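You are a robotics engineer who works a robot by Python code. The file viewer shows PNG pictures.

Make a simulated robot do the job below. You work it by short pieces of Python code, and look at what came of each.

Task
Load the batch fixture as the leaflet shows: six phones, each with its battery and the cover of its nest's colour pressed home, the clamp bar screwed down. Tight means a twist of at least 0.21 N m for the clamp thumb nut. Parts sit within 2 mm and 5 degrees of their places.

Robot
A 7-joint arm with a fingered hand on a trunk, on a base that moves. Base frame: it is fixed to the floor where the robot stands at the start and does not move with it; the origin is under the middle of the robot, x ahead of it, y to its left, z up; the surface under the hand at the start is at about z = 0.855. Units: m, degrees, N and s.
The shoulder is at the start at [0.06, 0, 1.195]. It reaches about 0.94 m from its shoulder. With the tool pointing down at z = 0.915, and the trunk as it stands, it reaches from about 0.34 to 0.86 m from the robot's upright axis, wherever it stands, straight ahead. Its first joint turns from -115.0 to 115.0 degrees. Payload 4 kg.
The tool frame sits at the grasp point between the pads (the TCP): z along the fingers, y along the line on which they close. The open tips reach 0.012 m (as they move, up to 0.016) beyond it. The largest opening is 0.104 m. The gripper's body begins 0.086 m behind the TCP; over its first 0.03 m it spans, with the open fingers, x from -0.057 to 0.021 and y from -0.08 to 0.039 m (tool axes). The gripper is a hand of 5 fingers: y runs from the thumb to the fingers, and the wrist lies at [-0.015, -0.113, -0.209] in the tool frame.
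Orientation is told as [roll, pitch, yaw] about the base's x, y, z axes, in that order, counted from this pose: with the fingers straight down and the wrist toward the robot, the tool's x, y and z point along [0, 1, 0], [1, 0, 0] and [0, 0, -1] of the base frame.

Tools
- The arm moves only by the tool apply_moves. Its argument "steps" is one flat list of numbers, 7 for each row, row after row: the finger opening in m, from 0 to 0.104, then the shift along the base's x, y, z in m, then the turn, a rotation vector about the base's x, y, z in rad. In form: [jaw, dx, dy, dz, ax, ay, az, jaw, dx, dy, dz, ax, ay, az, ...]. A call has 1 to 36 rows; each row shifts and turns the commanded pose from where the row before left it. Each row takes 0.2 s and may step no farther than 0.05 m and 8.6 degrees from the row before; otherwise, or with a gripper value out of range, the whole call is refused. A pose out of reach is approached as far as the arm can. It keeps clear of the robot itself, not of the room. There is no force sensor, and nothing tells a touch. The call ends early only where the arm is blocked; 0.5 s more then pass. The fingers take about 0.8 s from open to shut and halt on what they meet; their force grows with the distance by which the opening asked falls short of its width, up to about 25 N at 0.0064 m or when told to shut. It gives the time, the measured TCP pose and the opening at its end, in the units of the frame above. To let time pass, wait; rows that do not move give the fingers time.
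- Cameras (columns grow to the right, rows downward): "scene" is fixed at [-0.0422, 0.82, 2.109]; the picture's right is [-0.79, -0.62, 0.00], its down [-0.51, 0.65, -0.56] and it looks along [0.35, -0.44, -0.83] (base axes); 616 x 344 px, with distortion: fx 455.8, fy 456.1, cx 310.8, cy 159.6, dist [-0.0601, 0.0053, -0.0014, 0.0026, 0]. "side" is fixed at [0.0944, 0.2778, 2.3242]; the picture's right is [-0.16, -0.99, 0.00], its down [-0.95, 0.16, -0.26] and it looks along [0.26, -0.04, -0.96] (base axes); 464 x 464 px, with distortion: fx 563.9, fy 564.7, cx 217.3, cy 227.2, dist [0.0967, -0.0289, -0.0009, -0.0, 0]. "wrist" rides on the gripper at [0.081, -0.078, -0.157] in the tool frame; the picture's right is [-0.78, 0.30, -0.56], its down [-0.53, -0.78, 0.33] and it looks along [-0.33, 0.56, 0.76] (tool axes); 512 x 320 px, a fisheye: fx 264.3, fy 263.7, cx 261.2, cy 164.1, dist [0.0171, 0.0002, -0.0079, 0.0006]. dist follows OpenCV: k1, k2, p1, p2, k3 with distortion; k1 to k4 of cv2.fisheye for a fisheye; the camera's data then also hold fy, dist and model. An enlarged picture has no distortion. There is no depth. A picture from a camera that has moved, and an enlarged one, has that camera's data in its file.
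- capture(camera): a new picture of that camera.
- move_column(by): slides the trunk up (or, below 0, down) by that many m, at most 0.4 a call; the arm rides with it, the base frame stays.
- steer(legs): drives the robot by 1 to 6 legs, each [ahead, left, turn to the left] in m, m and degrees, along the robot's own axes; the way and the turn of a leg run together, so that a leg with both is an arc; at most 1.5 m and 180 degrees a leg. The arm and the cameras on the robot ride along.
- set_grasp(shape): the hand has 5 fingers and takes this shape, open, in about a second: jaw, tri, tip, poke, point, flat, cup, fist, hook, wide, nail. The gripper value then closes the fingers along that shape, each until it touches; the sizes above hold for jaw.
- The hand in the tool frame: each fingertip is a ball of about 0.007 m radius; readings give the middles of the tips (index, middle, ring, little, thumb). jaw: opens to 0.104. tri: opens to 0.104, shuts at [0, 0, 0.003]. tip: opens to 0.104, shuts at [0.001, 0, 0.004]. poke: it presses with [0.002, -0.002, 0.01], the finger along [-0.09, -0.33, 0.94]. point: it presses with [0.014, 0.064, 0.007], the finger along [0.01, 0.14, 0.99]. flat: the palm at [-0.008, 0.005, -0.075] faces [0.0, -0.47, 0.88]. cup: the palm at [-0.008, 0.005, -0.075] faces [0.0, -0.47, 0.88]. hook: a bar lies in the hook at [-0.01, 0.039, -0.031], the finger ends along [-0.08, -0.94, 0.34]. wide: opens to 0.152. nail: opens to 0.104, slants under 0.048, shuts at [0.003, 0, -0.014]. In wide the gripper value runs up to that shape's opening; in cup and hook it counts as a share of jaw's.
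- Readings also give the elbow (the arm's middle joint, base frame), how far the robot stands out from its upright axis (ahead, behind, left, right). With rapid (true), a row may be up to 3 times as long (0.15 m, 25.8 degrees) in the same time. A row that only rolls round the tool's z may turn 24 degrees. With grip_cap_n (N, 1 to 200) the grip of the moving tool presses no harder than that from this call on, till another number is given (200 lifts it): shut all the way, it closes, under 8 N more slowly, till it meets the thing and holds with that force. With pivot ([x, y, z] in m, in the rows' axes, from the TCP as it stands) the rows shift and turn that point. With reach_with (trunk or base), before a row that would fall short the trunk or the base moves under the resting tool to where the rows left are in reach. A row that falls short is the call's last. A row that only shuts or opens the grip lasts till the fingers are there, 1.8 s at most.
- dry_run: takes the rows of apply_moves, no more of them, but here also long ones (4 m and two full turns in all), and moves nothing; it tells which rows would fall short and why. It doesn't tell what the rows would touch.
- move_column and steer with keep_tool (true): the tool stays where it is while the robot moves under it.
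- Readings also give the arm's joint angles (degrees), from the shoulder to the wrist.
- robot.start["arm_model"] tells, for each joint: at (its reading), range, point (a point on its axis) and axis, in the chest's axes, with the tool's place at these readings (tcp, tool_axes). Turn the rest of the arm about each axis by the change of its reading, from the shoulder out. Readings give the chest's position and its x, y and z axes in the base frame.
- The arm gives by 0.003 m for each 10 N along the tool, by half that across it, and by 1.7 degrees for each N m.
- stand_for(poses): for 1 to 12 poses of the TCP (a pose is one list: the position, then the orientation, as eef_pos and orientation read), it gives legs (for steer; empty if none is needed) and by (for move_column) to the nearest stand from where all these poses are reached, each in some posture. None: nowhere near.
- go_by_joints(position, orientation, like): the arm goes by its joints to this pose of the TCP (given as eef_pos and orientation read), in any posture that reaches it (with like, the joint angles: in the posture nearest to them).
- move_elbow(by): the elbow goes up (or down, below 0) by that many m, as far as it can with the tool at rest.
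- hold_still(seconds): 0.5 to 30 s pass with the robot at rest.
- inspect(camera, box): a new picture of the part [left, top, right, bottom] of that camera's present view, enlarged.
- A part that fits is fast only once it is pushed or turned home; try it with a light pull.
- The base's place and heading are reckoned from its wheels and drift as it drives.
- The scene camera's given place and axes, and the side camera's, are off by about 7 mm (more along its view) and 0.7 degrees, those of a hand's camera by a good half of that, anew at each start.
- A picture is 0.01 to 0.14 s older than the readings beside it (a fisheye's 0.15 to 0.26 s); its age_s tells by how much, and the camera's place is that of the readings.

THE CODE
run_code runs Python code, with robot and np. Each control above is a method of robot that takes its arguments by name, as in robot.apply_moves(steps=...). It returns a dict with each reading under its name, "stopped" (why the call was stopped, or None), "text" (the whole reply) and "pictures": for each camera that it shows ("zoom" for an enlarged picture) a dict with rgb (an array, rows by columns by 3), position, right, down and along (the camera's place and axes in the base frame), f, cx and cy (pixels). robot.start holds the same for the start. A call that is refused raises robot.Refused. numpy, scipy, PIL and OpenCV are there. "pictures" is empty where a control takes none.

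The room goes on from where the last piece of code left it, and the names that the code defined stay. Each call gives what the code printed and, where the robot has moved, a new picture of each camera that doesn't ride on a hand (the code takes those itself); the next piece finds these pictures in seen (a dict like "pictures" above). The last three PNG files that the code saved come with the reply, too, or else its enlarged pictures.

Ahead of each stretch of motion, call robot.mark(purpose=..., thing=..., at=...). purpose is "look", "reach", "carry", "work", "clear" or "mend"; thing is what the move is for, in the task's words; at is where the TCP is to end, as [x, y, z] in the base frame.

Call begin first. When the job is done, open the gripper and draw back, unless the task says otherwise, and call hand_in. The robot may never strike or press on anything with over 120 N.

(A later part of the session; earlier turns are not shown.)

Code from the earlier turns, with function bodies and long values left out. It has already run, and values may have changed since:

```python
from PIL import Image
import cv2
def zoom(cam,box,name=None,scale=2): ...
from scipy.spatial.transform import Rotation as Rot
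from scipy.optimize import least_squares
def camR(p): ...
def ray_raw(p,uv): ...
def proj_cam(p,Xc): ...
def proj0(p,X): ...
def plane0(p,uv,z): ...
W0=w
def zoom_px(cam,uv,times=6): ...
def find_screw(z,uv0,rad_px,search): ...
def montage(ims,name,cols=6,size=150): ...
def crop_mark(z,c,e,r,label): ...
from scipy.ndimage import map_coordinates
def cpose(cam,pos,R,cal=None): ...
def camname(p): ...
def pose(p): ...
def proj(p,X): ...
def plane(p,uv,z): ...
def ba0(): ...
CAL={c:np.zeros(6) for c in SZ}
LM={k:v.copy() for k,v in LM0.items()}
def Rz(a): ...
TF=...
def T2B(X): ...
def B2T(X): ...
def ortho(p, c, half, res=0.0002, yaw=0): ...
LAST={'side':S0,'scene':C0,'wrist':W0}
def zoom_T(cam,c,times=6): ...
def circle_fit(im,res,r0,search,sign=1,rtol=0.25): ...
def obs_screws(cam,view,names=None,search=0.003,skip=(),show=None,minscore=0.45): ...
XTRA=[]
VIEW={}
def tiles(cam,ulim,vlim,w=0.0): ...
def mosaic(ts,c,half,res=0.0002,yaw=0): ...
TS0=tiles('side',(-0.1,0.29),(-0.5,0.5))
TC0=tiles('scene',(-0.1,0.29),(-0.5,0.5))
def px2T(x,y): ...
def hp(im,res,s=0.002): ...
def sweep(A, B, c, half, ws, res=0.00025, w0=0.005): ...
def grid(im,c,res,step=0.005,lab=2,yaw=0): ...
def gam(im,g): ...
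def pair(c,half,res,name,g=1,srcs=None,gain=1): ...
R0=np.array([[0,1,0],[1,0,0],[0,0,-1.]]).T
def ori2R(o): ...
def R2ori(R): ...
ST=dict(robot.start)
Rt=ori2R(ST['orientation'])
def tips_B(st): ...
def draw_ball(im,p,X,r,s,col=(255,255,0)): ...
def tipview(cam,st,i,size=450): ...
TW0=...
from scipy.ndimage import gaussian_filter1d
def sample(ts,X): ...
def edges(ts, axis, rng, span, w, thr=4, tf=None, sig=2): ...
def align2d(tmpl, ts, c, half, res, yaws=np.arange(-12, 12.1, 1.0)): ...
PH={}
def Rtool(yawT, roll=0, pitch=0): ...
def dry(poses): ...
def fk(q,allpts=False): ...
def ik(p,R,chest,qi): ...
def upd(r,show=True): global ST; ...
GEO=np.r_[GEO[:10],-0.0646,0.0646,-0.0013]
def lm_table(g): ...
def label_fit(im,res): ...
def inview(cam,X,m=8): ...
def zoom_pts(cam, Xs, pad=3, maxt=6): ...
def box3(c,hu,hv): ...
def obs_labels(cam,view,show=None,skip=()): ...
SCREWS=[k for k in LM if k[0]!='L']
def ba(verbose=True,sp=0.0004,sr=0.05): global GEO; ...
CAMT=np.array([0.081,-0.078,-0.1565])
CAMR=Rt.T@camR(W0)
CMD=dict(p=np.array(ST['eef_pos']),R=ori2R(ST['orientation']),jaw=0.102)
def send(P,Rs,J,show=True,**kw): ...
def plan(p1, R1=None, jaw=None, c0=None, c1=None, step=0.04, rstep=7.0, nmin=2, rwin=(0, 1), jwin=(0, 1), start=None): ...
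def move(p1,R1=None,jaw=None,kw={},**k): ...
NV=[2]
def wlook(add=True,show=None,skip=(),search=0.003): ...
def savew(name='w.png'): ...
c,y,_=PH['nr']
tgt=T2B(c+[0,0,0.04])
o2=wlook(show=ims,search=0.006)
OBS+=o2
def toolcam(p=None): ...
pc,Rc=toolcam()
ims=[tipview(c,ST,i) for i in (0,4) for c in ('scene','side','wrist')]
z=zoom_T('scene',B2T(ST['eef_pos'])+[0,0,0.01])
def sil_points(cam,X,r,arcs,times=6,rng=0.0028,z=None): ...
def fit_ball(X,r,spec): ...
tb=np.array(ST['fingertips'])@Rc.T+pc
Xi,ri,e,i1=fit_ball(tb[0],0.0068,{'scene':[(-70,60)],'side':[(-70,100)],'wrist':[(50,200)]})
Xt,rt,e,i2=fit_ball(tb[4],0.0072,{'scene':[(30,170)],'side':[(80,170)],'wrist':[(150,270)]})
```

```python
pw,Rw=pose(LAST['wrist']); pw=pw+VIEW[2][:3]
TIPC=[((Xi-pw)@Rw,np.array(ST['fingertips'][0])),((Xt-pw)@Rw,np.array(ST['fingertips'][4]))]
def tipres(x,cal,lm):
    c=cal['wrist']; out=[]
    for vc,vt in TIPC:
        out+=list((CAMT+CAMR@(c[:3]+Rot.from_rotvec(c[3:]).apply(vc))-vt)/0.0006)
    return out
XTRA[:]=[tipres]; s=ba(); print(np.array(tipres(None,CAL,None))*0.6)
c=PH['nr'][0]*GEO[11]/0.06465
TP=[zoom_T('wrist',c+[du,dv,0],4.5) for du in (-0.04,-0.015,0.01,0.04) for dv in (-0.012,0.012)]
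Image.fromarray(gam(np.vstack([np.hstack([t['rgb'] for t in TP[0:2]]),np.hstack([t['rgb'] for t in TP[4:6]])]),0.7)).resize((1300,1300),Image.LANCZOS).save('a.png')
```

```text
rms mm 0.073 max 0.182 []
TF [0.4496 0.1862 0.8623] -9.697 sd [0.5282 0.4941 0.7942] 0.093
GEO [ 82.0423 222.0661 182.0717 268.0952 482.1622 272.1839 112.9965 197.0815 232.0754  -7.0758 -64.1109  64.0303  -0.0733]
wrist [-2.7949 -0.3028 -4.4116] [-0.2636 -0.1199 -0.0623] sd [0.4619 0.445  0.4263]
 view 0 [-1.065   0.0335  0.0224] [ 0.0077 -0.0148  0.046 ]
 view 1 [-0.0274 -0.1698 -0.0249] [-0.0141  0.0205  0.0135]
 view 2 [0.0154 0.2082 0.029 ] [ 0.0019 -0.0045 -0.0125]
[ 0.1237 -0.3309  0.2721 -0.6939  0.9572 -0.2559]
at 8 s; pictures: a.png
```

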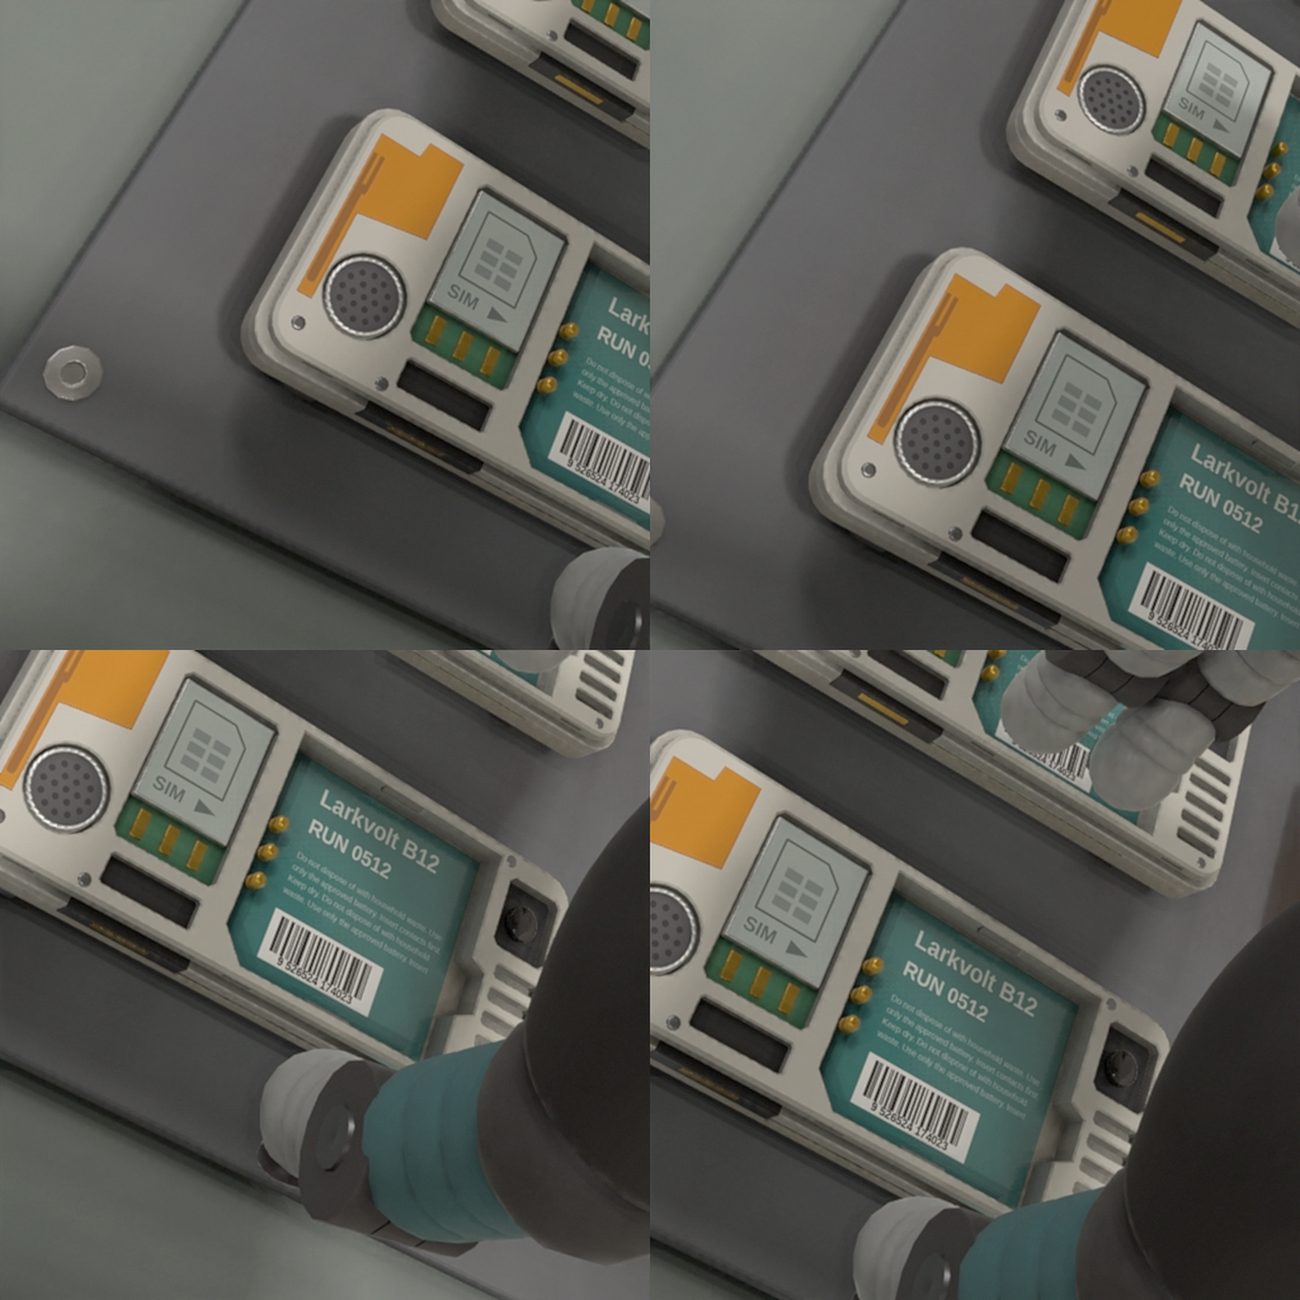

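```python
GEO_FIX=np.array([82,222,182,268,482,272,113,197,232,-7,-64,64,0])*1e-3
XTRA[:]=[tipres,lambda x,cal,lm:(x[22:34]-GEO_FIX[:12])/0.00001]
s=ba()
VKEY={}
def key(p): return tuple(np.round(np.r_[p['position'],p['right']],4))
for o in OBS:
    if o['cam']=='wrist': VKEY[tuple(np.round(o['pos'],4))]=o['view']
def pose(p):
    cam=camname(p); pos,R=cpose(cam,np.array(p['position']),camR(p))
    if cam=='wrist':
        d=VIEW.get(VKEY.get(tuple(np.round(p['position'],4))))
        if d is not None: pos=pos+d[:3]; R=Rot.from_rotvec(d[3:]).as_matrix()@R
    return pos,R
K=64/64.65
c=PH['nr'][0]*K
def sweep3(srcs,c,half,ws,res=0.0002):
    sc=[]
    for w_ in ws:
        im=[hp(mosaic(t,np.r_[c[:2],w_],half,res),res) for t in srcs]
        n=lambda a,b:(a*b).sum()/np.sqrt((a*a).sum()*(b*b).sum())
        sc.append([n(im[0],b) for b in im[1:]])
    sc=np.array(sc); out=[]
    for s_ in sc.T:
        i=np.clip(np.argmax(s_),1,len(ws)-2); out.append((round(1e3*(ws[i]+(ws[1]-ws[0])*(s_[i-1]-s_[i+1])/(2*(s_[i-1]-2*s_[i]+s_[i+1]))),2),round(s_[i],2)))
    return out
for n,(du,dv,h) in dict(foil=(-0.041,0.010,0.007),spk=(-0.039,-0.008,0.004),sim=(-0.021,0.007,0.0065),bay=(0.010,0.003,0.012)).items():
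    print(n,sweep3([TP,TS0,TC0],c+[du,dv,0],h,np.arange(0.005,0.0165,0.0004)))
pair(np.r_[c[:2],0.0137],(0.058,0.03),0.0001,'a.png',srcs=(TP,TS0),g=0.8)
```

```text
rms mm 0.079 max 0.235 []
TF [0.4495 0.1862 0.8625] -9.7 sd [0.4972 0.4731 0.5047] 0.092
GEO [ 82.0005 221.9997 181.9999 268.0001 481.9994 272.001  112.9988 196.9998 231.9997  -7.0006 -64.0018  64.0028  -0.1561]
wrist [-2.8151 -0.3273 -4.4255] [-0.2701 -0.1191 -0.0535] sd [0.4433 0.4237 0.4059]
 view 0 [-1.1041  0.139   0.0114] [ 0.0087 -0.0118  0.0483]
 view 1 [-0.0228 -0.1595 -0.1296] [-0.0102  0.0234  0.0082]
 view 2 [0.0058 0.1952 0.147 ] [ 0.0064 -0.0093 -0.0075]
foil [(np.float64(13.9), np.float32(0.97)), (np.float64(14.21), np.float32(0.96))]
spk [(np.float64(13.28), np.float32(0.98)), (np.float64(13.65), np.float32(0.92))]
sim [(np.float64(13.15), np.float32(0.98)), (np.float64(13.4), np.float32(0.98))]
bay [(np.float64(8.4), np.float32(0.94)), (np.float64(8.57), np.float32(0.97))]
at 8 s; pictures: a.png
```

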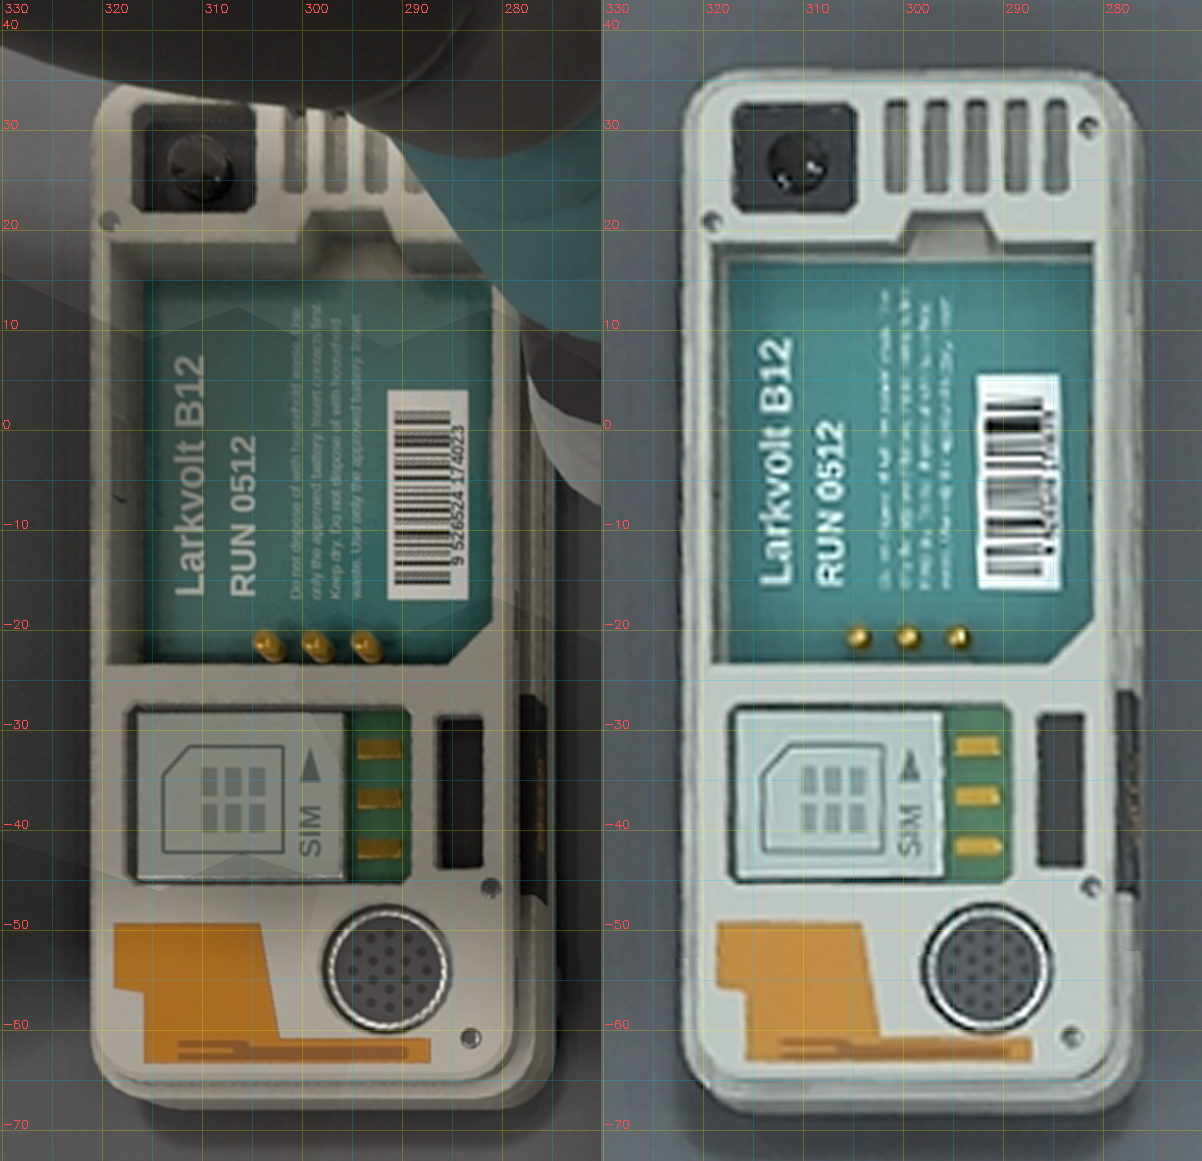

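```python
for n,t in (('wrist',TP),('side',TS0),('scene',TC0)):
    print(n,B2T(pose(t[0])[0])*1e3)
    print(' v',[e for e in edges(t,1,(268,330),(-15,-3),13.75,thr=7) if abs(e[0]-300)>17.5])
    print(' u',[e for e in edges(t,0,(-74,42),(305,312),13.75,thr=7) if e[0]<-63 or abs(e[0]+23)<1.5 or abs(e[0]-18)<3 or e[0]>33.5])
print('nest')
for n,t in (('side',TS0),('scene',TC0),('wrist',TW0)):
    print(n,B2T(pose(t[0])[0])*1e3)
    print(' v far ',edges(t,1,(-192,-128),(47,58),11.8,thr=12))
    print(' u left',edges(t,0,(-52,72),(-148,-141),11.8,thr=12))
    print(' u mid ',edges(t,0,(-52,72),(-166,-154),11.8,thr=12))
```

```text
wrist [-98.5503 218.7182 204.4461]
 v [(272.35, -21), (273.5, -21), (273.95, -21), (274.65, 87), (275.6, -51), (275.95, 58), (276.65, 45), (277.1, -88), (278.25, 61), (278.9, 72), (279.7, 78), (280.9, -165), (282.1, 14), (319.15, 72), (321.1, -114), (321.7, 8)]
 u [(-71.8, -19), (-70.25, -8), (-68.0, 110), (-66.85, 112), (-66.35, -37), (-65.75, -38), (-65.0, 86), (-64.25, 39), (-63.35, -129), (-23.45, -188), (-22.35, 40), (16.9, 15), (18.7, 95)]
side [-364.4056   32.5315 1461.1052]
 v [(275.3, -13), (276.0, 76), (277.2, 57), (278.35, -30), (279.4, 56), (280.85, -180), (281.65, 39), (318.25, -68), (319.25, 136), (320.55, -74), (321.2, 35), (322.0, -195), (322.75, 37)]
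 u [(-73.15, -22), (-69.2, -15), (-68.3, 85), (-66.95, 116), (-65.65, -21), (-64.75, 91), (-63.9, 38), (-63.1, -124), (-24.25, 28), (-23.35, -192), (-22.4, 19), (16.15, -19), (16.65, 76), (17.55, -87), (18.9, 184), (19.8, -12), (20.7, 28), (33.6, -16), (34.85, -63), (35.95, -81), (36.85, 17)]
scene [-583.3027  532.8802 1239.5516]
 v [(278.05, 92), (279.55, 35), (280.8, -107), (281.85, 25), (318.1, -7), (319.1, 112), (320.45, -62), (321.65, 15), (322.9, -54), (324.15, -46), (329.8, 7)]
 u [(-70.55, 62), (-69.1, 11), (-67.7, 57), (-66.05, -39), (-65.05, 59), (-63.2, -87), (-23.5, -114), (-22.05, 30), (15.3, 35), (16.25, -42), (18.7, 98), (20.45, 7), (35.15, -95), (36.35, 7)]
nest
side [-364.4056   32.5315 1461.1052]
 v far  [(-186.4, -23), (-185.55, 33), (-183.6, -78), (-182.4, 92), (-181.85, -17), (-137.35, -33), (-136.5, 45), (-134.55, -79), (-133.8, 19), (-133.4, -18), (-132.65, 64)]
 u left [(-49.5, -18), (-47.85, -22), (-46.5, 13), (-44.9, -15), (-44.4, 74), (-42.2, -40), (-41.7, 30), (-24.25, -26), (-23.75, 18), (40.0, 12), (40.9, -108), (41.85, 112), (42.8, -21), (60.3, 23), (60.8, -93), (61.75, 18), (62.7, 88), (63.6, -15), (64.95, -49), (65.45, 35)]
 u mid  [(-47.55, -50), (-45.8, 96), (-45.0, -16), (-24.9, 15), (-24.4, -47), (-23.55, 23), (40.8, -84), (42.05, 95), (63.35, -21)]
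scene [-583.3027  532.8802 1239.5516]
 v far  [(-184.05, -32), (-180.75, 19), (-134.9, -31), (-128.2, 14)]
 u left [(-50.15, -14), (-44.35, 31), (39.15, -23), (40.8, 38), (60.15, -20), (62.9, 38)]
 u mid  [(-50.1, -13), (-46.95, 29), (39.15, -22), (40.8, 37)]
wrist [  -7.2482 -262.929   478.1191]
 v far  [(-189.75, -40), (-186.85, 13), (-185.45, 94), (-183.4, -55), (-182.8, 46), (-138.0, -60), (-136.2, 86), (-134.1, -41), (-133.45, 24)]
 u left [(-45.1, -35), (-44.55, 72), (-42.45, -95), (-41.75, 71), (-23.1, -78), (-22.6, 66), (42.15, -77), (42.8, 86), (61.6, -84), (62.65, 85), (64.75, -48), (65.4, 32)]
 u mid  [(-44.75, -30), (-44.25, 55), (-23.05, -72), (-22.55, 58), (42.15, -79), (42.85, 90), (64.0, -32), (64.65, 17)]
at 8 s; pictures: none, as the robot has not moved
```

```python
NEST_U=0.0103; NEST_V=np.array([2.5,1.5,0.5,-0.5,-1.5,-2.5])*0.064
def render(ts,t,R,c,half,res,mask=False):
    hu,hv=(half,half) if np.isscalar(half) else half
    nu=int(round(hu/res)); nv=int(round(hv/res))
    uu,vv=np.meshgrid(-np.arange(-nu,nu+1)*res,-np.arange(-nv,nv+1)*res,indexing='ij')
    X=T2B((np.stack([uu,vv,0*uu],-1).reshape(-1,3)+c)@R.T+t)
    out=np.zeros((2*nu+1,2*nv+1,3),np.uint8); best=np.zeros(out.shape[:2])
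    cs=X[[0,2*nv,-1,-1-2*nv]]; cand=[]
    for p in ts:
        H,W=p['rgb'].shape[:2]; q=proj(p,cs)
        if q[:,0].max()<0 or q[:,0].min()>W or q[:,1].max()<0 or q[:,1].min()>H: continue
        cand.append((min(q[:,0].min(),W-1-q[:,0].max(),q[:,1].min(),H-1-q[:,1].max()),p))
    cand.sort(key=lambda a:-a[0])
    if cand and cand[0][0]>2: cand=cand[:1]
    for _,p in cand:
        H,W=p['rgb'].shape[:2]
        q=proj(p,X).reshape(2*nu+1,2*nv+1,2).astype(np.float32)
        m=np.minimum(np.minimum(q[...,0],W-1-q[...,0]),np.minimum(q[...,1],H-1-q[...,1]))
        im=cv2.remap(p['rgb'],q[...,0],q[...,1],cv2.INTER_CUBIC); k=m>best; out[k]=im[k]; best[k]=m[k]
    return (out,best>0) if mask else out
PRES=0.00012
def feat(im,sig):
    g=np.log(im.astype(np.float32)+12); g=g@np.array([0.15,0.35,0.5],np.float32)
    return cv2.GaussianBlur(g,(0,0),sig/PRES)
def make_model(ts,t,R,spots):
    M=[]
    for (u,v,w_,hu,hv) in spots:
        c=np.array([u,v,w_])*1e-3; im=render(ts,t,R,c,(hu*1e-3,hv*1e-3),PRES)
        g=feat(im,0.00025); gy,gx=np.gradient(g); S=np.array([[(gy*gy).sum(),(gy*gx).sum()],[(gy*gx).sum(),(gx*gx).sum()]])
        ev,U=np.linalg.eigh(S/np.linalg.eigvalsh(S)[1]); L=(U*np.sqrt(np.where(ev<0.06,1e-4,ev))).T
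        M.append(dict(c=c,half=(hu*1e-3,hv*1e-3),im=im,L=L))
    return M
def match_patch(m,ts,t,R,margin,sig):
    k=int(round(margin/PRES)); H,W=m['im'].shape[:2]
    im,ok=render(ts,t,R,m['c'],((H//2+k)*PRES,(W//2+k)*PRES),PRES,mask=True)
    if ok.mean()<0.9: return None
    r=cv2.matchTemplate(feat(im,sig),feat(m['im'],max(sig,0.0002)),cv2.TM_CCOEFF_NORMED)
    yy,xx=np.mgrid[-k:k+1,-k:k+1]; r2=r-0.02*(yy**2+xx**2)/k**2
    iy,ix=np.unravel_index(np.argmax(r2),r.shape)
    if iy in (0,2*k) or ix in (0,2*k): return None
    sub=lambda a,b,c_:np.clip((a-c_)/(2*(a-2*b+c_)-1e-12),-1,1)
    return np.array([-(iy-k+sub(*r[iy-1:iy+2,ix]))*PRES,-(ix-k+sub(*r[iy,ix-1:ix+2]))*PRES,0]),r[iy,ix]
def est(M,views,t,R,sz=0.003,stilt=3.0,margins=(0.003,0.001,0.0006),minncc=0.8,verbose=True,name=''):
    t0,R0_=np.array(t,float),np.array(R); t,R=t0.copy(),R0_.copy()
    for margin in margins:
        ob=[]
        for ts in views:
            cam=camname(ts[0]); cp=B2T(pose(ts[0])[0]); sd=0.00006 if cam=='wrist' else 0.00012
            for i,m in enumerate(M):
                a=match_patch(m,ts,t,R,margin,0.00025 if cam=='wrist' else 0.0003)
                if a is None or a[1]<minncc: continue
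                ob.append((m,cp,R@(m['c']+a[0])+t-cp,sd,cam[:2]+str(i)))
        if len(ob)<2: print(name,'too few patches',len(ob)); return None
        def f(x):
            tt=t0+x[:3]; RR=Rot.from_rotvec(x[3:]).as_matrix()@R0_; out=[]
            for m,cp,d,sd,_ in ob:
                o=(cp-tt)@RR; e=d@RR; X=o+e*(m['c'][2]-o[2])/e[2]
                out+=list(m['L']@(X-m['c'])[:2]/sd)
            return np.r_[out,x[2]/sz,x[3:5]/np.radians(stilt),x[:2]/0.01,x[5]/0.2]
        s=least_squares(f,np.r_[t-t0,Rot.from_matrix(R@R0_.T).as_rotvec()],loss='cauchy',f_scale=8 if margin>0.002 else 2,x_scale=[1e-3]*3+[.02]*3)
        t=t0+s.x[:3]; R=Rot.from_rotvec(s.x[3:]).as_matrix()@R0_
    r=np.linalg.norm(s.fun[:2*len(ob)].reshape(-1,2),axis=1)*np.array([o[3] for o in ob])*1e3
    sd=np.sqrt(np.diag(np.linalg.inv(s.jac.T@s.jac)))
    if verbose: print(name,'t',np.round(t*1e3,2),'rpy',np.round(Rot.from_matrix(R).as_euler('xyz',degrees=True),2),'n',len(ob),sorted({o[4][:2] for o in ob}),'med/max',np.median(r).round(2),r.max().round(2),'sd',np.round(sd[:3]*1e3,2),np.degrees(sd[3:]).round(2))
    return t,R
I3=np.eye(3)
t_nr=np.array([-0.01495,0.3,0.01375])
MPH=make_model(TP,t_nr,I3,[(-37,16.5,0.1,3.8,3.5),(-36.5,4.5,0.1,3.5,3.5),(-44,15,0.1,4.7,4),(-46,3,0.1,2.8,4),(-46.8,-10,0.1,1.8,4),(-39,-8.5,-0.35,3.5,3.5),
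  (-18.5,11,-0.5,4,4),(-25.5,11,-0.5,3.5,4),(-21.5,1,-0.5,7,3.2),
  (3,11,-5.3,4.5,5),(12,11,-5.3,4.5,5),(21,11,-5.3,4.5,4.5),(3,-7,-5.3,4.2,5.5),(19,-7,-5.3,4.5,5.5),(11,-1,-5.3,5,5)])
PHP={}
for n in PH:
    PHP[n]=est(MPH,[TS0,TC0],np.r_[PH[n][0][:2]*K,0.01375],Rz(PH[n][1]),sz=0.0003,stilt=0.2,name=n)
est(MPH,[TP],t_nr+[0.001,-0.001,0.001],Rz(1),name='self')
```

```text
nr t [-14.98 299.91  13.84] rpy [0.1  0.08 0.01] n 28 ['sc', 'si'] med/max 0.08 0.23 sd [0.05 0.03 0.12] [0.19 0.11 0.07]
nm t [-15.54 369.39  13.9 ] rpy [0.1  0.12 3.17] n 28 ['sc', 'si'] med/max 0.1 0.22 sd [0.05 0.04 0.13] [0.2  0.12 0.07]
nl t [-13.78 440.7   14.  ] rpy [ 0.06  0.11 -4.6 ] n 29 ['sc', 'si'] med/max 0.14 0.27 sd [0.06 0.04 0.14] [0.19 0.13 0.08]
fr t [115.07 299.91  13.79] rpy [0.11 0.1  0.04] n 28 ['sc', 'si'] med/max 0.08 0.24 sd [0.06 0.03 0.12] [0.19 0.11 0.07]
fm t [115.04 374.92  14.05] rpy [ 0.12  0.11 -0.  ] n 30 ['sc', 'si'] med/max 0.05 0.29 sd [0.06 0.03 0.12] [0.18 0.1  0.07]
fl t [109.64 445.77  13.93] rpy [ 0.08 -0.08  2.38] n 30 ['sc', 'si'] med/max 0.08 0.32 sd [0.06 0.04 0.13] [0.18 0.1  0.07]
self t [-14.94 300.01  13.71] rpy [ 0.04 -0.04 -0.02] n 15 ['wr'] med/max 0.01 0.03 sd [0.08 0.11 0.24] [0.2  0.17 0.08]
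at 8 s; pictures: none, as the robot has not moved
```

```python
def handeye():
    c=CAL['wrist']; return CAMT+CAMR@c[:3], CAMR@Rot.from_rotvec(c[3:]).as_matrix()
def toolT(p=None):
    # tool pose in the table frame, by the wrist camera
    pos,R=pose(p or LAST['wrist']); ht,hR=handeye(); Rb=R@hR.T
    return B2T(pos-Rb@ht), Rz(TF['yaw']).T@Rb
tT,RT=toolT(); print(tT*1e3,R2ori(RT), B2T(CMD['p'])*1e3)
def tri(obs):
    A=np.zeros((3,3)); b=np.zeros(3)
    for p,uv in obs:
        pos,R=pose(p); d=R@ray_raw(p,uv)[0]; Mx=np.eye(3)-np.outer(d,d); A+=Mx; b+=Mx@pos
    X=np.linalg.solve(A,b); return B2T(X),[np.round(proj(p,X)[0]-uv,1) for p,uv in obs]
TH=[zoom_T('wrist',tT+RT@np.array([0.008,y,z]),3) for y,z in ((0.045,-0.015),(-0.045,-0.015))]
ims=[]
for x0,yc,t in ((0.015,0.045,TH[0]),(0.008,-0.045,TH[1])):
    Rp=RT@np.array([[0,0,-1],[0,-1,0],[1,0,0]]).T  # picture up = -z, left = -y
    Rp=np.c_[Rp[:,0],Rp[:,1],np.cross(Rp[:,0],Rp[:,1])]
    c=np.array([0.02,-yc,0]); ims.append(grid(gam(render([t],tT+RT@[x0,0,0],Rp,c,(0.04,0.03),0.0001),0.6),c,0.0001))
Image.fromarray(np.hstack(ims)).save('a.png')
ims=[]
for w_ in (0.0205,0.0405):
    c=np.array([0.0103,0.208,w_]); ims+= [grid(mosaic(t,c,0.016,0.0001),c,0.0001) for t in (TS0,TC0)]
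    c=np.array([0.0103,-0.208,w_]); ims+= [grid(mosaic(t,c,0.016,0.0001),c,0.0001) for t in (TS0,TC0,TW0)]
montage(ims,'b.png',cols=5,size=321)
```

```text
[-14.1024 300.3693  46.1419] [-0.0229 -0.0511 90.3222] [-12.372  302.7385  46.1989]
at 8 s; pictures: a.png, b.png
```

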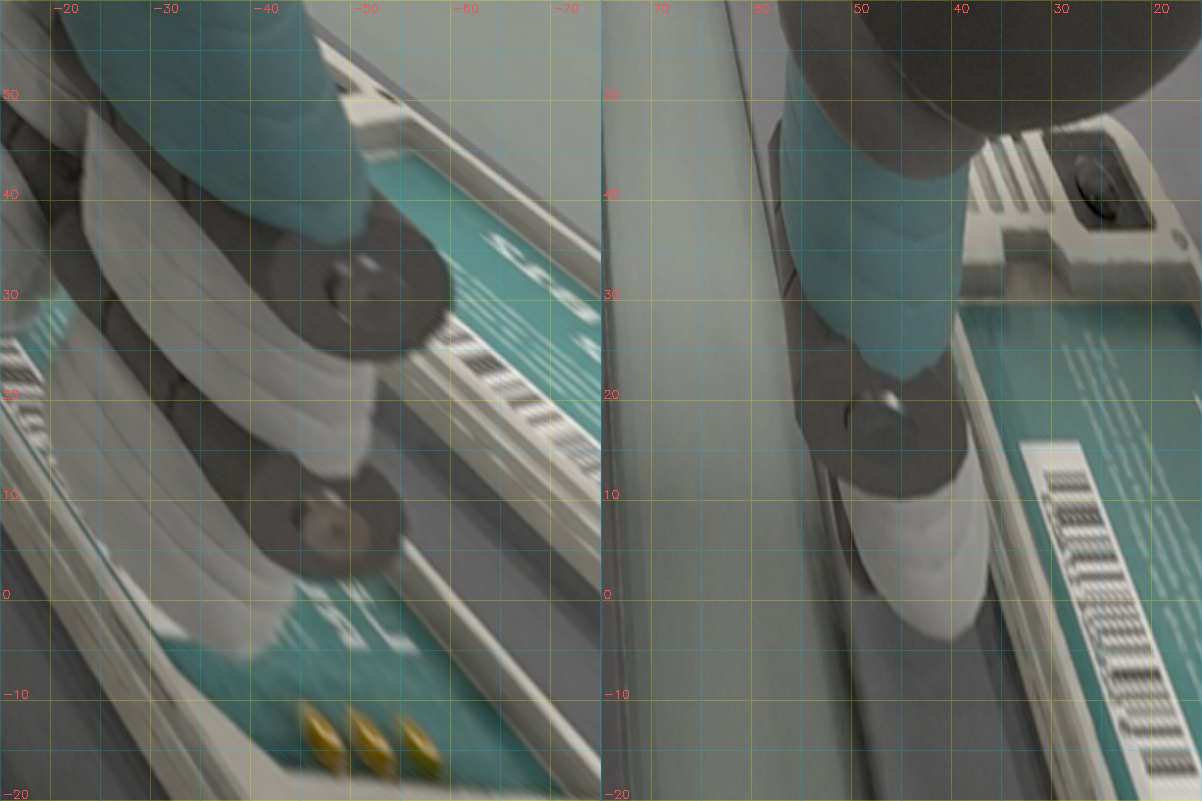

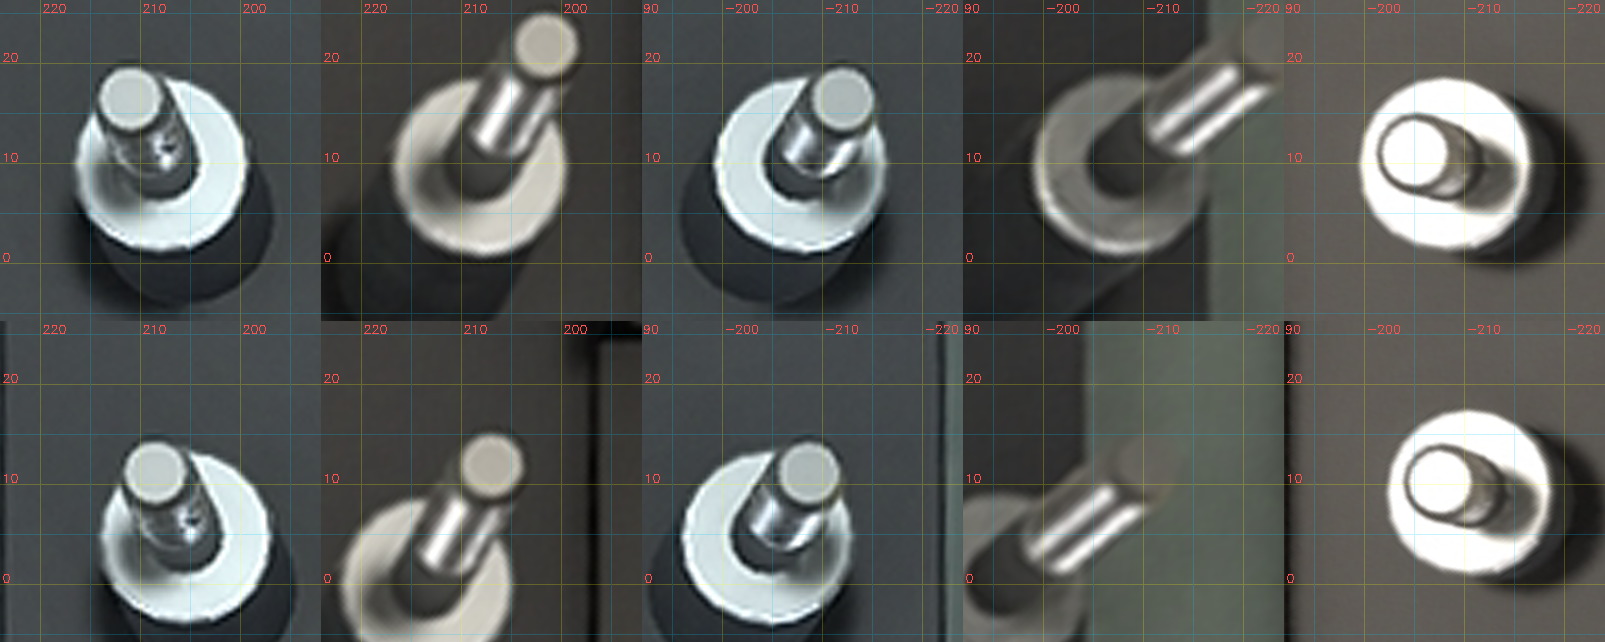

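```python
def RtT(yaw): return Rz(yaw)@R0
RTB=lambda: Rz(TF['yaw'])
CUR={}
def locate(show=None,skip=(),search=0.002,quiet=False,extra=None):
    # wrist picture, pose from landmarks with the readings as a prior
    LAST['wrist']=P=robot.capture(camera='wrist')['pictures']['wrist']
    v=NV[0]; NV[0]+=1; VKEY[tuple(np.round(P['position'],4))]=v; VIEW[v]=np.zeros(6)
    o=obs_screws('wrist',v,names=[k for k in SCREWS if k not in skip and np.linalg.norm(LM[k]-P['position'])<0.42],search=search,show=show,minscore=0.6)+obs_labels('wrist',v,show,skip)
    pos,R=cpose('wrist',np.array(P['position']),camR(P))
    def f(d):
        out=[]
        for a in o:
            x=(LM[a['name']]-pos-d[:3])@(Rot.from_rotvec(d[3:]).as_matrix()@R); out+=list((x-a['ray']*np.linalg.norm(x))/0.0001)
        return np.r_[out,d[:3]/0.0005,d[3:]/np.radians(0.05)]
    s=least_squares(f,np.zeros(6),x_scale=1e-3,loss='soft_l1',f_scale=2.5); VIEW[v]=s.x
    NEWOBS.extend(o)
    t,Rr=toolT(); CUR.update(t=t,R=Rr,cp=CMD['p'].copy(),cR=CMD['R'].copy())
    if not quiet: print('view',v,[a['name'] for a in o],'res',np.round(np.abs(s.fun[:-6]).max()*0.1,2) if o else None,'d',np.round(s.x[:3]*1e3,2),np.degrees(s.x[3:]).round(2),'\n tool',np.round(t*1e3,2),R2ori(Rr).round(2),'tool-cmd',np.round((t-B2T(CMD['p']))*1e3,2),(R2ori(Rr)-R2ori(RTB().T@CMD['R'])).round(2))
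    return t,Rr
NEWOBS=[]
CUR.update(t=tT,R=RT,cp=CMD['p'].copy(),cR=CMD['R'].copy())
def cmd_for(t,R):
    # command that should bring the tool to (t,R) in the table frame, given the last measured offset
    return CUR['cp']+RTB()@(np.array(t)-CUR['t']), RTB()@(R@CUR['R'].T)@RTB().T@CUR['cR']
def moveT(t,R,jaw=None,c0=None,c1=None,kw={},**k):
    p,Rb=cmd_for(t,R)
    return move(p,Rb,jaw,kw=kw,c0=None if c0 is None else RTB()@np.array(c0),c1=None if c1 is None else RTB()@np.array(c1),**k)
def mark(purpose,thing,t): robot.mark(purpose=purpose,thing=thing,at=[round(float(a),4) for a in T2B(t)])
def yawof(R): return np.degrees(np.arctan2(R[1,0],R[0,0]))
def graspT(part,du,dw):
    t,R=part; y=yawof(R); return t+Rz(y)@np.array([du,0,dw]),RtT(90+y)
g,Rg=graspT(PHP['nr'],0.014,-0.0014)
mark('reach','phone (near right)',g)
moveT(g,Rg,0.052,c0=[0.009,0,-0.002],c1=[0,0,0.02],step=0.012,jwin=(0,0.5))
locate(); savew()
print(g*1e3,ST['fingertips'])
def wz(c,times=3): return zoom_T('wrist',c,times)
ph=est(MPH,[[wz(PHP['nr'][0]+[du,0,0],4) for du in (-0.03,0.01)]],*PHP['nr'],name='phone')
def save2(zs,name='a.png',g=0.75,h=640):
    Image.fromarray(np.hstack([cv2.resize(gam(z['rgb'],g),(int(z['rgb'].shape[1]*h/z['rgb'].shape[0]),h),interpolation=cv2.INTER_CUBIC) for z in zs])).save(name)
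save2([wz(g,3),zoom_T('scene',g)])
```

```text
t 9.1 rows 5 T [ -0.6426 300.4569  14.392 ] err [-1.398  -1.8259  1.898 ] rot [-0.0489 -0.0225  0.1031] w 0.0518 q [-11.1, 59.4, 27.7, 96.6, 49.6, 9.5, -106.3]
view 3 ['Pfr', 'Pnl', 'Pnr', 'Fnl'] res 0.06 d [-0.09 -0.15  0.87] [-0.01 -0.02  0.05] 
 tool [ -0.71 300.56  14.03] [ 0.1   0.07 89.86] tool-cmd [-1.46 -1.73  1.53] [0.07 0.02 0.16]
[ -0.975  299.9136  12.4371] [[0.0083, 0.0334, 0.0038], [-0.0086, 0.0325, 0.0044], [-0.0249, -0.0066, -0.0547], [-0.0355, -0.0083, -0.0626], [0.0003, -0.0328, 0.003]]
phone t [-15.02 300.    13.69] rpy [ 0.14 -0.16 -0.06] n 14 ['wr'] med/max 0.02 0.05 sd [0.06 0.1  0.19] [0.2  0.17 0.09]
at 9 s; pictures: scene, side, w.png, a.png
```

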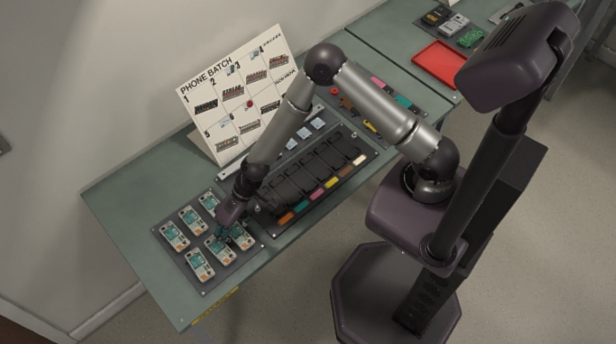

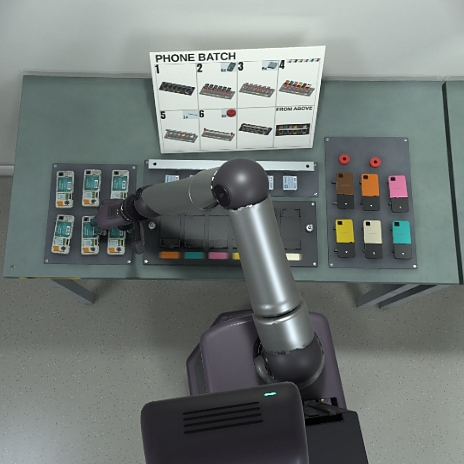

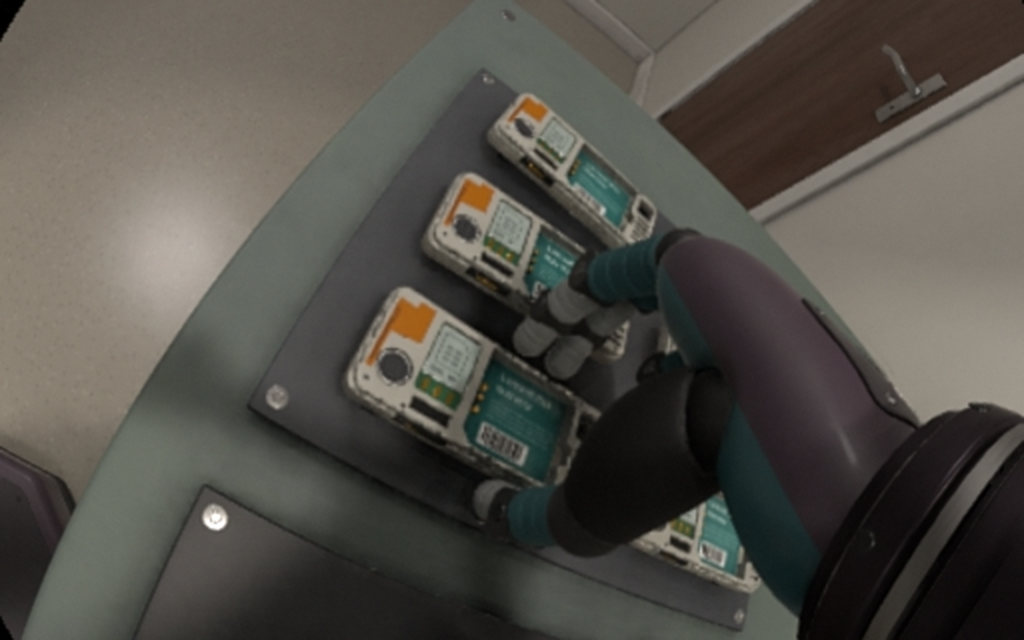

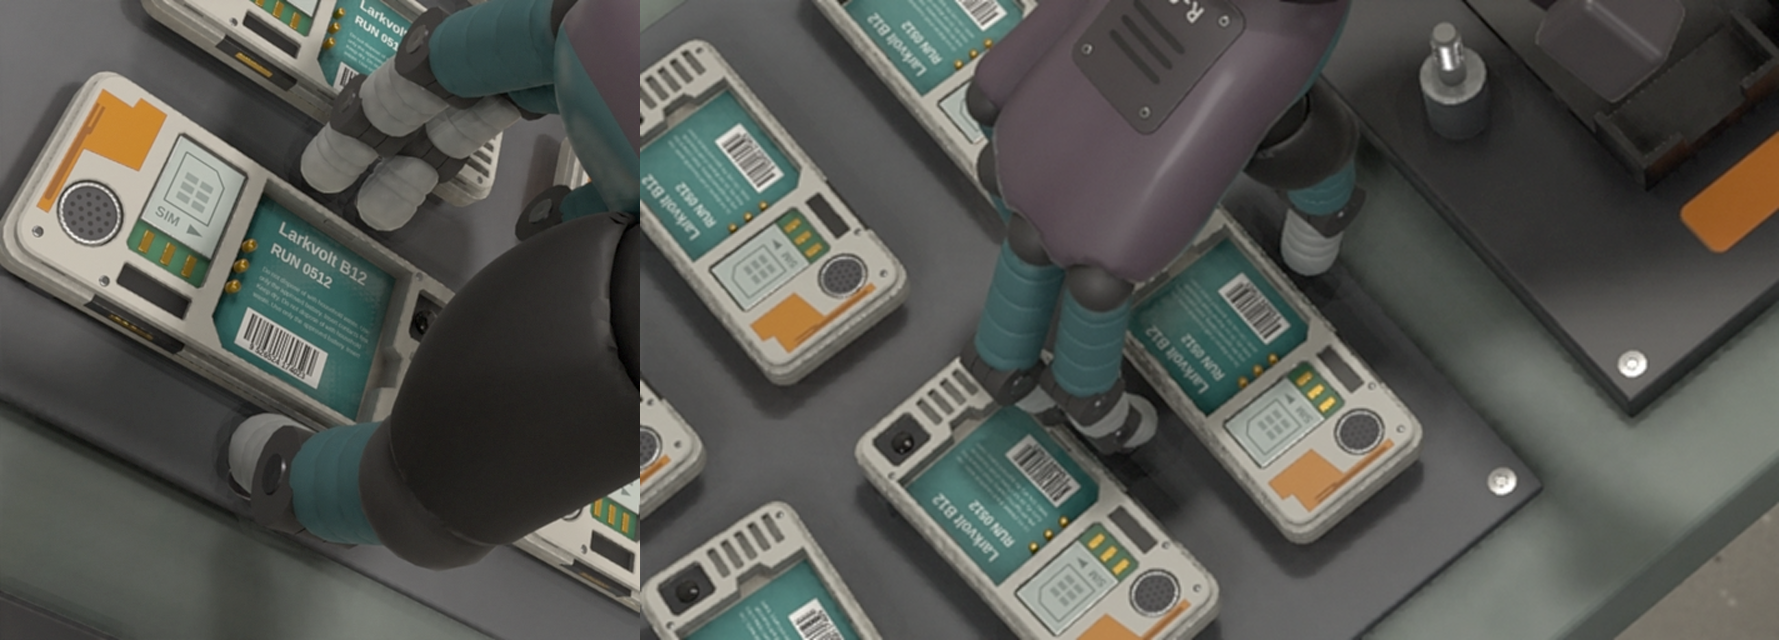

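```python
locate()
p,Rb=cmd_for(g,Rg)
send([p,p,p],[Rb]*3,[0.052,0.052,0.0],grip_cap_n=10)
tT,RT=locate()
def phone_views(t,R):
    return [wz(t+R@[du,0,0],4) for du in (-0.03,0.01)]
ph=est(MPH,[phone_views(*ph)],*ph,name='phone')
print(ST['fingertips'])
def rel(part,tool): return (part[0]-tool[0])@tool[1], tool[1].T@part[1]
def ab(r,tool): return tool[0]+tool[1]@r[0], tool[1]@r[1]
def tool_for(r,t,R): Rt_=R@r[1].T; return t-Rt_@r[0],Rt_
HELD=rel(ph,(tT,RT)); print(HELD[0]*1e3)
save2([wz(g,3),zoom_T('scene',g)])
```

```text
view 4 ['Pfr', 'Pnl', 'Pnr', 'Fnl'] res 0.06 d [-0.09 -0.15  0.88] [-0.01 -0.02  0.05] 
 tool [ -0.71 300.56  14.03] [ 0.1   0.07 89.86] tool-cmd [-1.47 -1.73  1.54] [0.08 0.02 0.16]
t 10.7 rows 3 T [  0.0474 300.5748  11.892 ] err [-0.4439 -1.0665  0.9903] rot [-0.1235  0.0759 -0.0476] w 0.0402 q [-10.9, 59.7, 28.0, 96.7, 49.6, 9.2, -106.6]
view 5 ['Pfr', 'Pnl', 'Pnr', 'Fnl'] res 0.02 d [-0.1  -0.27 -0.11] [ 0.    0.02 -0.02] 
 tool [ -0.91 299.68  11.44] [ 0.1   0.15 89.86] tool-cmd [-1.4  -1.96  0.54] [0.17 0.17 0.01]
phone t [-15.15 298.99  13.8 ] rpy [0.26 0.01 0.85] n 14 ['wr'] med/max 0.02 0.04 sd [0.06 0.11 0.19] [0.19 0.16 0.09]
[[0.0075, 0.0267, 0.0039], [-0.0082, 0.0282, 0.0041], [-0.0258, -0.0069, -0.0581], [-0.0366, -0.0077, -0.0641], [0.0004, -0.0281, 0.0034]]
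[14.2398 -0.7252 -2.3346]
at 11 s; pictures: scene, side, a.png
```

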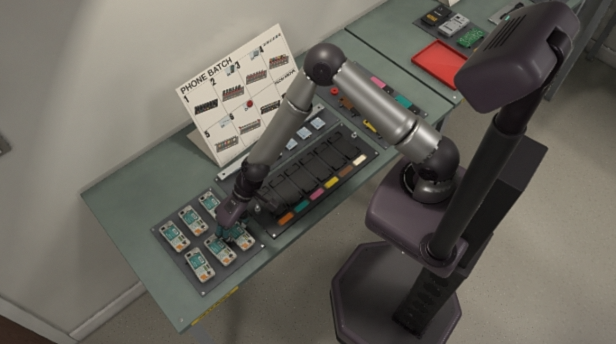

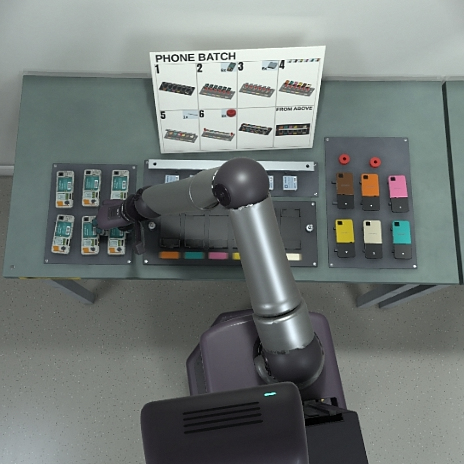

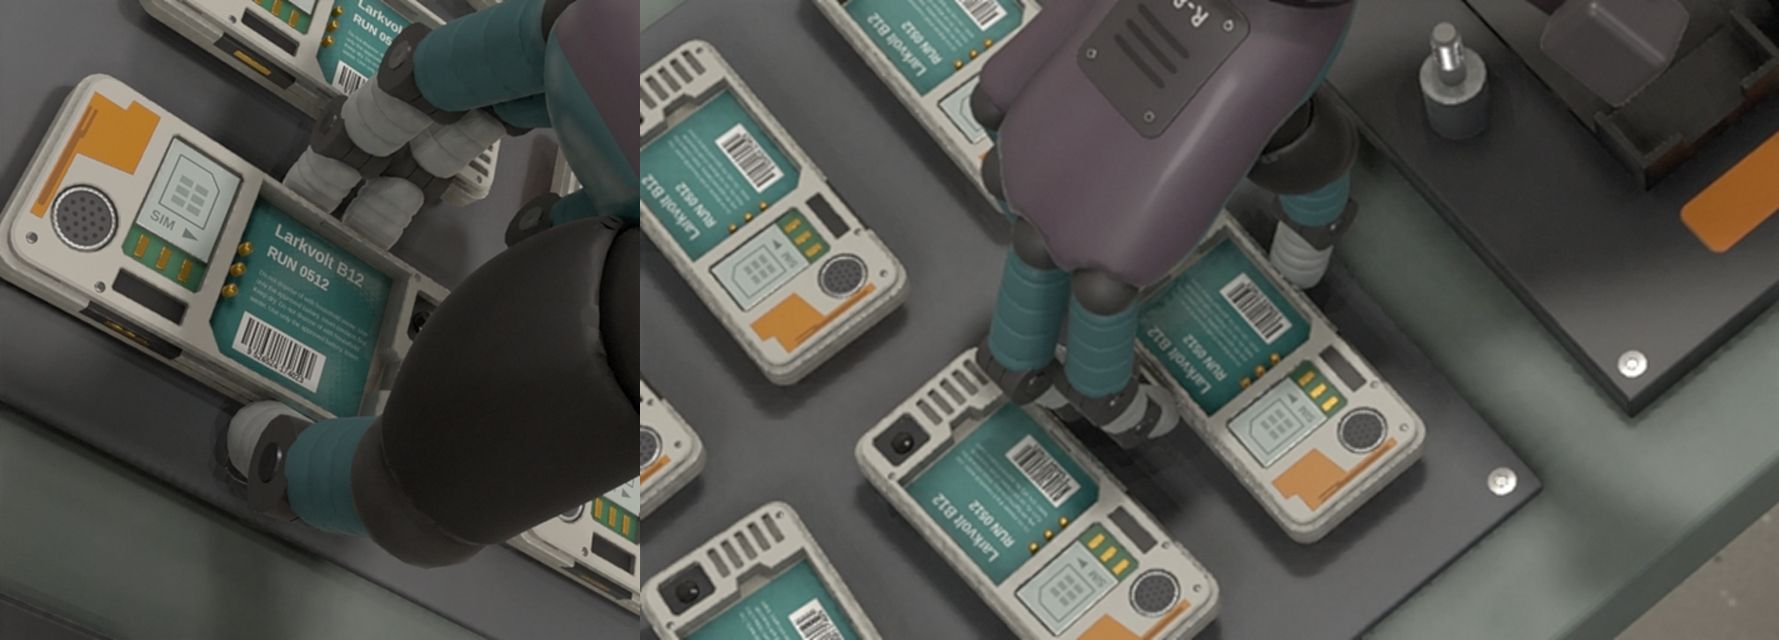

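```python
W_PH=0.0163
def nest_pose(i,dw=0): return np.array([NEST_U,NEST_V[i],W_PH+dw]),I3
t1,R1=tool_for(HELD,*nest_pose(5,0.014))
mark('carry','phone to the cream nest',tool_for(HELD,*nest_pose(5))[0])
moveT(t1,R1,0.0,c0=[0,0,0.13],c1=[0,0,0.11],step=0.045)
ims=[]; tT,RT=locate(show=ims); savew()
ph=ab(HELD,(tT,RT)); pv=phone_views(*ph)
ph=est(MPH,[pv],*ph,name='phone'); print('in hand',rel(ph,(tT,RT))[0]*1e3)
est(MPH,[pv,[zoom_T('scene',ph[0])],[zoom_T('side',ph[0])]],*ph,name='phone, all')
save2([wz(ph[0],3),zoom_T('scene',ph[0])]); montage(ims,'b.png',cols=8)
```

```text
t 15.1 rows 17 T [  24.2848 -160.5336   29.192 ] err [-1.662  -2.9574  1.791 ] rot [0.3374 0.0848 0.4058] w 0.039 q [45.2, 49.9, 14.0, 109.4, 34.5, 43.3, -144.0]
view 6 ['Ffr', 'Fnr', 'Cnl', 'L1', 'L2', 'L3', 'L4', 'L5'] res 0.13 d [ 0.49 -0.1   0.07] [0.01 0.01 0.03] 
 tool [  23.74 -160.83   27.93] [-0.1  -0.17 89.36] tool-cmd [-2.21 -3.25  0.52] [-0.01 -0.4   0.37]
phone t [   9.49 -162.22   27.75] rpy [ 5.58 -4.09 -0.51] n 13 ['wr'] med/max 0.06 0.31 sd [0.07 0.15 0.24] [0.33 0.28 0.14]
in hand [14.2257 -1.5533  0.1495]
phone, all t [   9.67 -162.     27.37] rpy [ 5.57 -4.17 -0.51] n 37 ['sc', 'si', 'wr'] med/max 0.1 0.49 sd [0.03 0.03 0.06] [0.24 0.09 0.06]
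at 15 s; pictures: scene, side, w.png, a.png, b.png
```

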